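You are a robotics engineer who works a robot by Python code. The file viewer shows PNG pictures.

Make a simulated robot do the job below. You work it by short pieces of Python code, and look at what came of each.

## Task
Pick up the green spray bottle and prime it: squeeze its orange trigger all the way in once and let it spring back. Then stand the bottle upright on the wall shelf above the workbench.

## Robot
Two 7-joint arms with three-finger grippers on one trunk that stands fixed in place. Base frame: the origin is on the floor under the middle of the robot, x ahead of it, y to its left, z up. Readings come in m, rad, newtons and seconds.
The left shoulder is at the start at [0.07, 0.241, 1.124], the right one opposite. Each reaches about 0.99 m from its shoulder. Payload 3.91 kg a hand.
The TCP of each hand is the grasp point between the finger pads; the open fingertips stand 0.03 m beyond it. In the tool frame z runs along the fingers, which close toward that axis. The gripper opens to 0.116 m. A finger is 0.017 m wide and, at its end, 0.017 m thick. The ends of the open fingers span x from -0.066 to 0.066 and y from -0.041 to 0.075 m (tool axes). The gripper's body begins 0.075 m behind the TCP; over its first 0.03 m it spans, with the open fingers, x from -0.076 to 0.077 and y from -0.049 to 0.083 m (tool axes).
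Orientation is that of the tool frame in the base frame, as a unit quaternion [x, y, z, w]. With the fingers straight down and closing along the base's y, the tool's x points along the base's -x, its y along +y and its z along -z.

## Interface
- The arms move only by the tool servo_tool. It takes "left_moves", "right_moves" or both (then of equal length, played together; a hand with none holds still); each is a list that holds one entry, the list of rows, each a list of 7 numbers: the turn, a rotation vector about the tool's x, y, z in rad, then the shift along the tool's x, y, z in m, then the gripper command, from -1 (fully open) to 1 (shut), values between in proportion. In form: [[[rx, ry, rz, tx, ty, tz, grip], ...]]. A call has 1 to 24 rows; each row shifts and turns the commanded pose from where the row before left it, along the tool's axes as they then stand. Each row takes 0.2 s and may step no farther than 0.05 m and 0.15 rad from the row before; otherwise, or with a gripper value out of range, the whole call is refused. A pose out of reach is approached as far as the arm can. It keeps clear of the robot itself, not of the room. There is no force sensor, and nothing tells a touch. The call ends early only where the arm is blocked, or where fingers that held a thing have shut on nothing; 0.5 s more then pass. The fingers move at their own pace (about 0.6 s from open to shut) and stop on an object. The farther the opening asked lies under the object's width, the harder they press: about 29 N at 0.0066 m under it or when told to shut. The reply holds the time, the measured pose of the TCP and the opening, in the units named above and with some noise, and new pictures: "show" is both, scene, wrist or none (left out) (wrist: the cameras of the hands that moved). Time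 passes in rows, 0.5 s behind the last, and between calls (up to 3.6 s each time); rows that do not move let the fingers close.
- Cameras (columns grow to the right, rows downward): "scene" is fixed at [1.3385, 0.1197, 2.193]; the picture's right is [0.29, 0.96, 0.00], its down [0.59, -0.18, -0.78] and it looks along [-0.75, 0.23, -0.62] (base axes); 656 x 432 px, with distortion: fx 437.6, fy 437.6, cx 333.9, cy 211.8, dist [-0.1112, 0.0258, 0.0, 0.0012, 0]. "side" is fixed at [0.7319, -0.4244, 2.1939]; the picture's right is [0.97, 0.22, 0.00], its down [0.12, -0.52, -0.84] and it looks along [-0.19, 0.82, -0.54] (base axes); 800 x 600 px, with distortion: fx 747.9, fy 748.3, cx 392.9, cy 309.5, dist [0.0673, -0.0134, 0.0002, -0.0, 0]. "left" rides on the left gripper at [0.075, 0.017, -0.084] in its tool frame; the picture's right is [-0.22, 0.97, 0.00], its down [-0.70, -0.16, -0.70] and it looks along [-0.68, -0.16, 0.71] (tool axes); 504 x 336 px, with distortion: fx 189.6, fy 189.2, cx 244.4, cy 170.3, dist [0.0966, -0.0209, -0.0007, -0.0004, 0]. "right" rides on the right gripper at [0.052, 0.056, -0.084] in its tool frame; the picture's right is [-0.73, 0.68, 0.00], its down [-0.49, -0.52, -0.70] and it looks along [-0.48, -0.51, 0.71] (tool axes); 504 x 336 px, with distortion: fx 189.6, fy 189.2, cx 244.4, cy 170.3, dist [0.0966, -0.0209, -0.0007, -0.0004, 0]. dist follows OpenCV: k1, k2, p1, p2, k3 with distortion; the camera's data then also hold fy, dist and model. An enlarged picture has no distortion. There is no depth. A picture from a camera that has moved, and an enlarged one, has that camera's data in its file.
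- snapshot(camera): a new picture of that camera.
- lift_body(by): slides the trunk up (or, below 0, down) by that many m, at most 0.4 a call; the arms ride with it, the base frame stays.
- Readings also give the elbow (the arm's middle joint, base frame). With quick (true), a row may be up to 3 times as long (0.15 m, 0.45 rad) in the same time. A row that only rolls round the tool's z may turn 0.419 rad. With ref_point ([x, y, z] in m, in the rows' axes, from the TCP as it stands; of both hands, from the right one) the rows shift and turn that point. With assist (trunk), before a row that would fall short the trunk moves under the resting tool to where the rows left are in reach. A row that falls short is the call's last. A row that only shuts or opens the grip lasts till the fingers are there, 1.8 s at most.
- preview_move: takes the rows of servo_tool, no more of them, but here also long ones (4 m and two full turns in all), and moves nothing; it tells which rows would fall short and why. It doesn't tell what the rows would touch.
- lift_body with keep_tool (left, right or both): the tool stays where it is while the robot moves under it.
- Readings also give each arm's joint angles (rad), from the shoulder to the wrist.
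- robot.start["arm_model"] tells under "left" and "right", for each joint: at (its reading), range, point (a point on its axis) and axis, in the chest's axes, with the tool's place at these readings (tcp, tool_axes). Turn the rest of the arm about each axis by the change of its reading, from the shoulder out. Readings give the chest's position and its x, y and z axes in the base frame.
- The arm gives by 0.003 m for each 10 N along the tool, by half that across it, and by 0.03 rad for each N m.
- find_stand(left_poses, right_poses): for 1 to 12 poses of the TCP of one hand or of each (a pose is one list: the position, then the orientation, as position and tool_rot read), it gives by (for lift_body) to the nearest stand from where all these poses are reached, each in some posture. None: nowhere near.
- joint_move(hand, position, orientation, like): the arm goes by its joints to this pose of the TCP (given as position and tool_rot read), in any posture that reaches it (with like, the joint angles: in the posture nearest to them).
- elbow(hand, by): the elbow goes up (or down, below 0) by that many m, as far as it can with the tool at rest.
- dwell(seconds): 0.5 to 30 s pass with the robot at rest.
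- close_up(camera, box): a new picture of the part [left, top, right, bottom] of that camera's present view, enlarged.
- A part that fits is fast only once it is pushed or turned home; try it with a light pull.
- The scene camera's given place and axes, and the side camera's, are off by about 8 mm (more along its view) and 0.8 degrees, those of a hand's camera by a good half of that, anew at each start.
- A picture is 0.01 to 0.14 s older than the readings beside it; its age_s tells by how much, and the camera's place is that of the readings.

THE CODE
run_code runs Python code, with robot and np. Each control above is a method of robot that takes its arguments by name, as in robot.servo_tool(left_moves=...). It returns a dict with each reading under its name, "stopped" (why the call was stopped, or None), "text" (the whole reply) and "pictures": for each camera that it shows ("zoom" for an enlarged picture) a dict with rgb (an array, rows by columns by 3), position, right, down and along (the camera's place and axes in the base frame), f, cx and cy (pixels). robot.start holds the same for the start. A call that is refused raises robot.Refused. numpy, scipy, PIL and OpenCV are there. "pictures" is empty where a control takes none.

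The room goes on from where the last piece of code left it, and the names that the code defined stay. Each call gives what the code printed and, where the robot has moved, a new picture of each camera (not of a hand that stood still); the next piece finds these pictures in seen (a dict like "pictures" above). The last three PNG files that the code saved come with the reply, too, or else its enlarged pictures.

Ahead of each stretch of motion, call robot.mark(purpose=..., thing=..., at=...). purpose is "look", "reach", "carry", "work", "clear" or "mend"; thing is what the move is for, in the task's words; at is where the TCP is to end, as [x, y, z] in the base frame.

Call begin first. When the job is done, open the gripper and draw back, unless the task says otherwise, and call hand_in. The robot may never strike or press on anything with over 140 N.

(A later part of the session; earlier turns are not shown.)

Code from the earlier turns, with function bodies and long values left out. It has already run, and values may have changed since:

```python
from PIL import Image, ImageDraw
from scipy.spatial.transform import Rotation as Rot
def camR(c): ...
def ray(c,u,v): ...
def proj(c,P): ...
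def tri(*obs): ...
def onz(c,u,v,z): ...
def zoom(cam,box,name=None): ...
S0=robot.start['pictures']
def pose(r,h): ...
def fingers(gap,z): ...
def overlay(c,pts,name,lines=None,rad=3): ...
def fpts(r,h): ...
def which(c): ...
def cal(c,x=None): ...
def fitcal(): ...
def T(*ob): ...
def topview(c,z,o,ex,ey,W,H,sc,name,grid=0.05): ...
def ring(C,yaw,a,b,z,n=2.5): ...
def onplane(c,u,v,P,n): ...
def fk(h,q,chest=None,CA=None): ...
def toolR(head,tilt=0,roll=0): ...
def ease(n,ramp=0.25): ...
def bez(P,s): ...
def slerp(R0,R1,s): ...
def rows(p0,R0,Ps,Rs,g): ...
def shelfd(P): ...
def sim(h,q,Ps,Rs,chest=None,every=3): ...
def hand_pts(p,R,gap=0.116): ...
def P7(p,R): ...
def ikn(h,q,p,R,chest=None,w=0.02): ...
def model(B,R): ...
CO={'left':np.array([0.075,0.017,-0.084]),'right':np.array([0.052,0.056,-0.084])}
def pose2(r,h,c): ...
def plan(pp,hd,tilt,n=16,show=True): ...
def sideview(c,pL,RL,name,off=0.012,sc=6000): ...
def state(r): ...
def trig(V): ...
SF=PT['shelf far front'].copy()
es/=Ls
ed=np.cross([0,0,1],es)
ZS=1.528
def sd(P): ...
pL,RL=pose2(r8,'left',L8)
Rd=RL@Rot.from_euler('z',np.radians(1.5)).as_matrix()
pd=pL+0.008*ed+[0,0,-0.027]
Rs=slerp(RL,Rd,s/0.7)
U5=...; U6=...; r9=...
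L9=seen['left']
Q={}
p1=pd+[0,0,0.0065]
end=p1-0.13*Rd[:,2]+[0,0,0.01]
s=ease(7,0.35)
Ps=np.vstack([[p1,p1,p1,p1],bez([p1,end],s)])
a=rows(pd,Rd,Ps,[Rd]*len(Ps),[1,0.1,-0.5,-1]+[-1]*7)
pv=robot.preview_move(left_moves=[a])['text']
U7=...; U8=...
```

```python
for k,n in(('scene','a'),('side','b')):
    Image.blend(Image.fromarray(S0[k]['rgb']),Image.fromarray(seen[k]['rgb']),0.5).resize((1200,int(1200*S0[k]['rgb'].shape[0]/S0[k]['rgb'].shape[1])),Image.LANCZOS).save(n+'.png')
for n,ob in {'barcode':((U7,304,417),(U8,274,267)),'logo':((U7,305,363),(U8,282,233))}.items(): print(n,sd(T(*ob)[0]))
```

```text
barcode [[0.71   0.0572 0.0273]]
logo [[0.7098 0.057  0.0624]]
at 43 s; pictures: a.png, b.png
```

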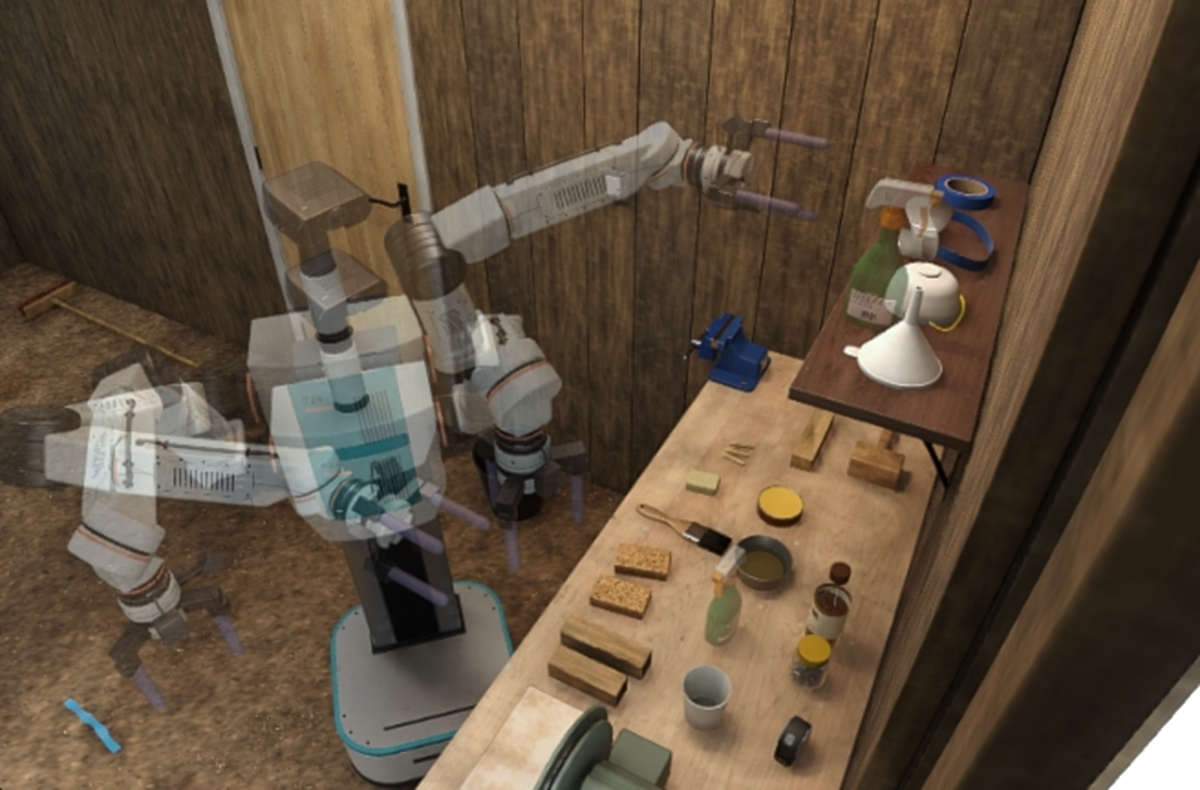

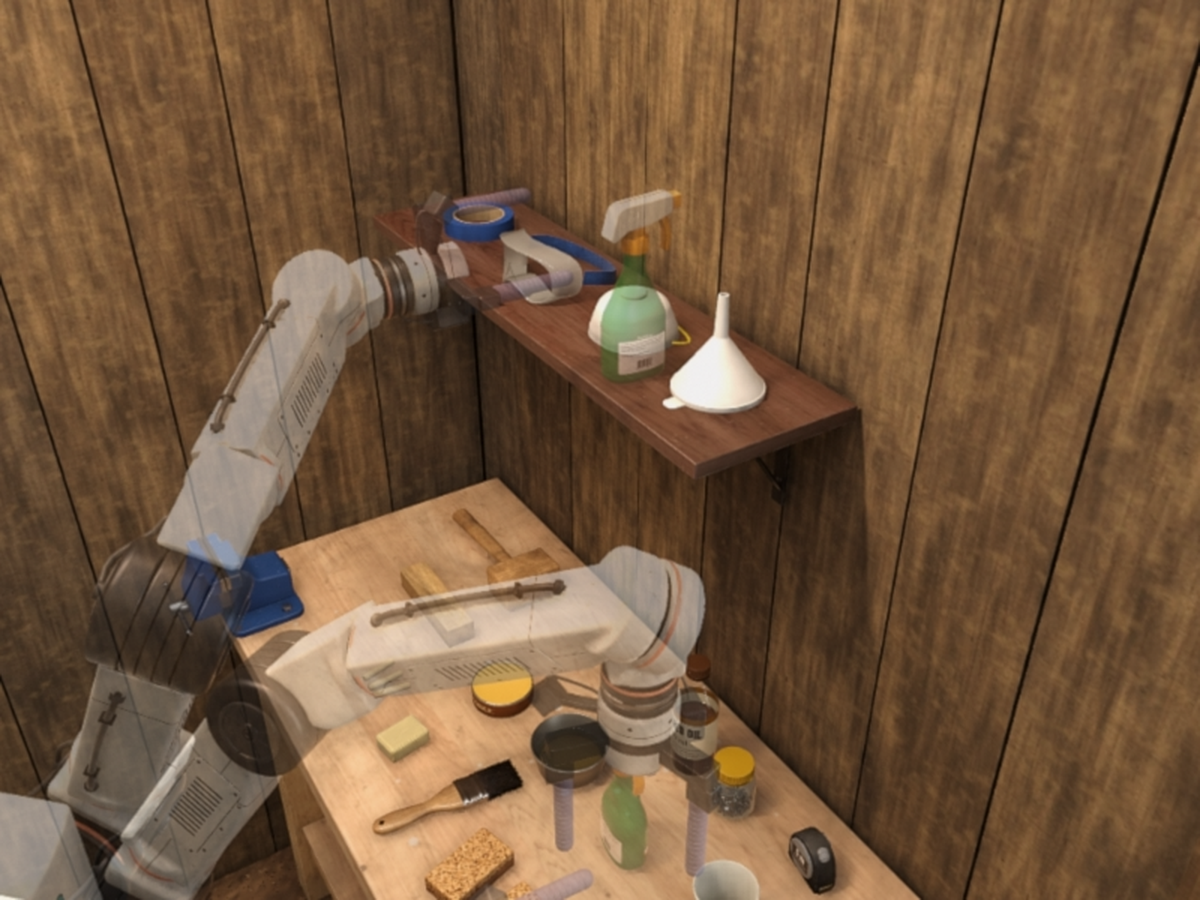

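Request:
hand_in()

```text
Handed in.
```

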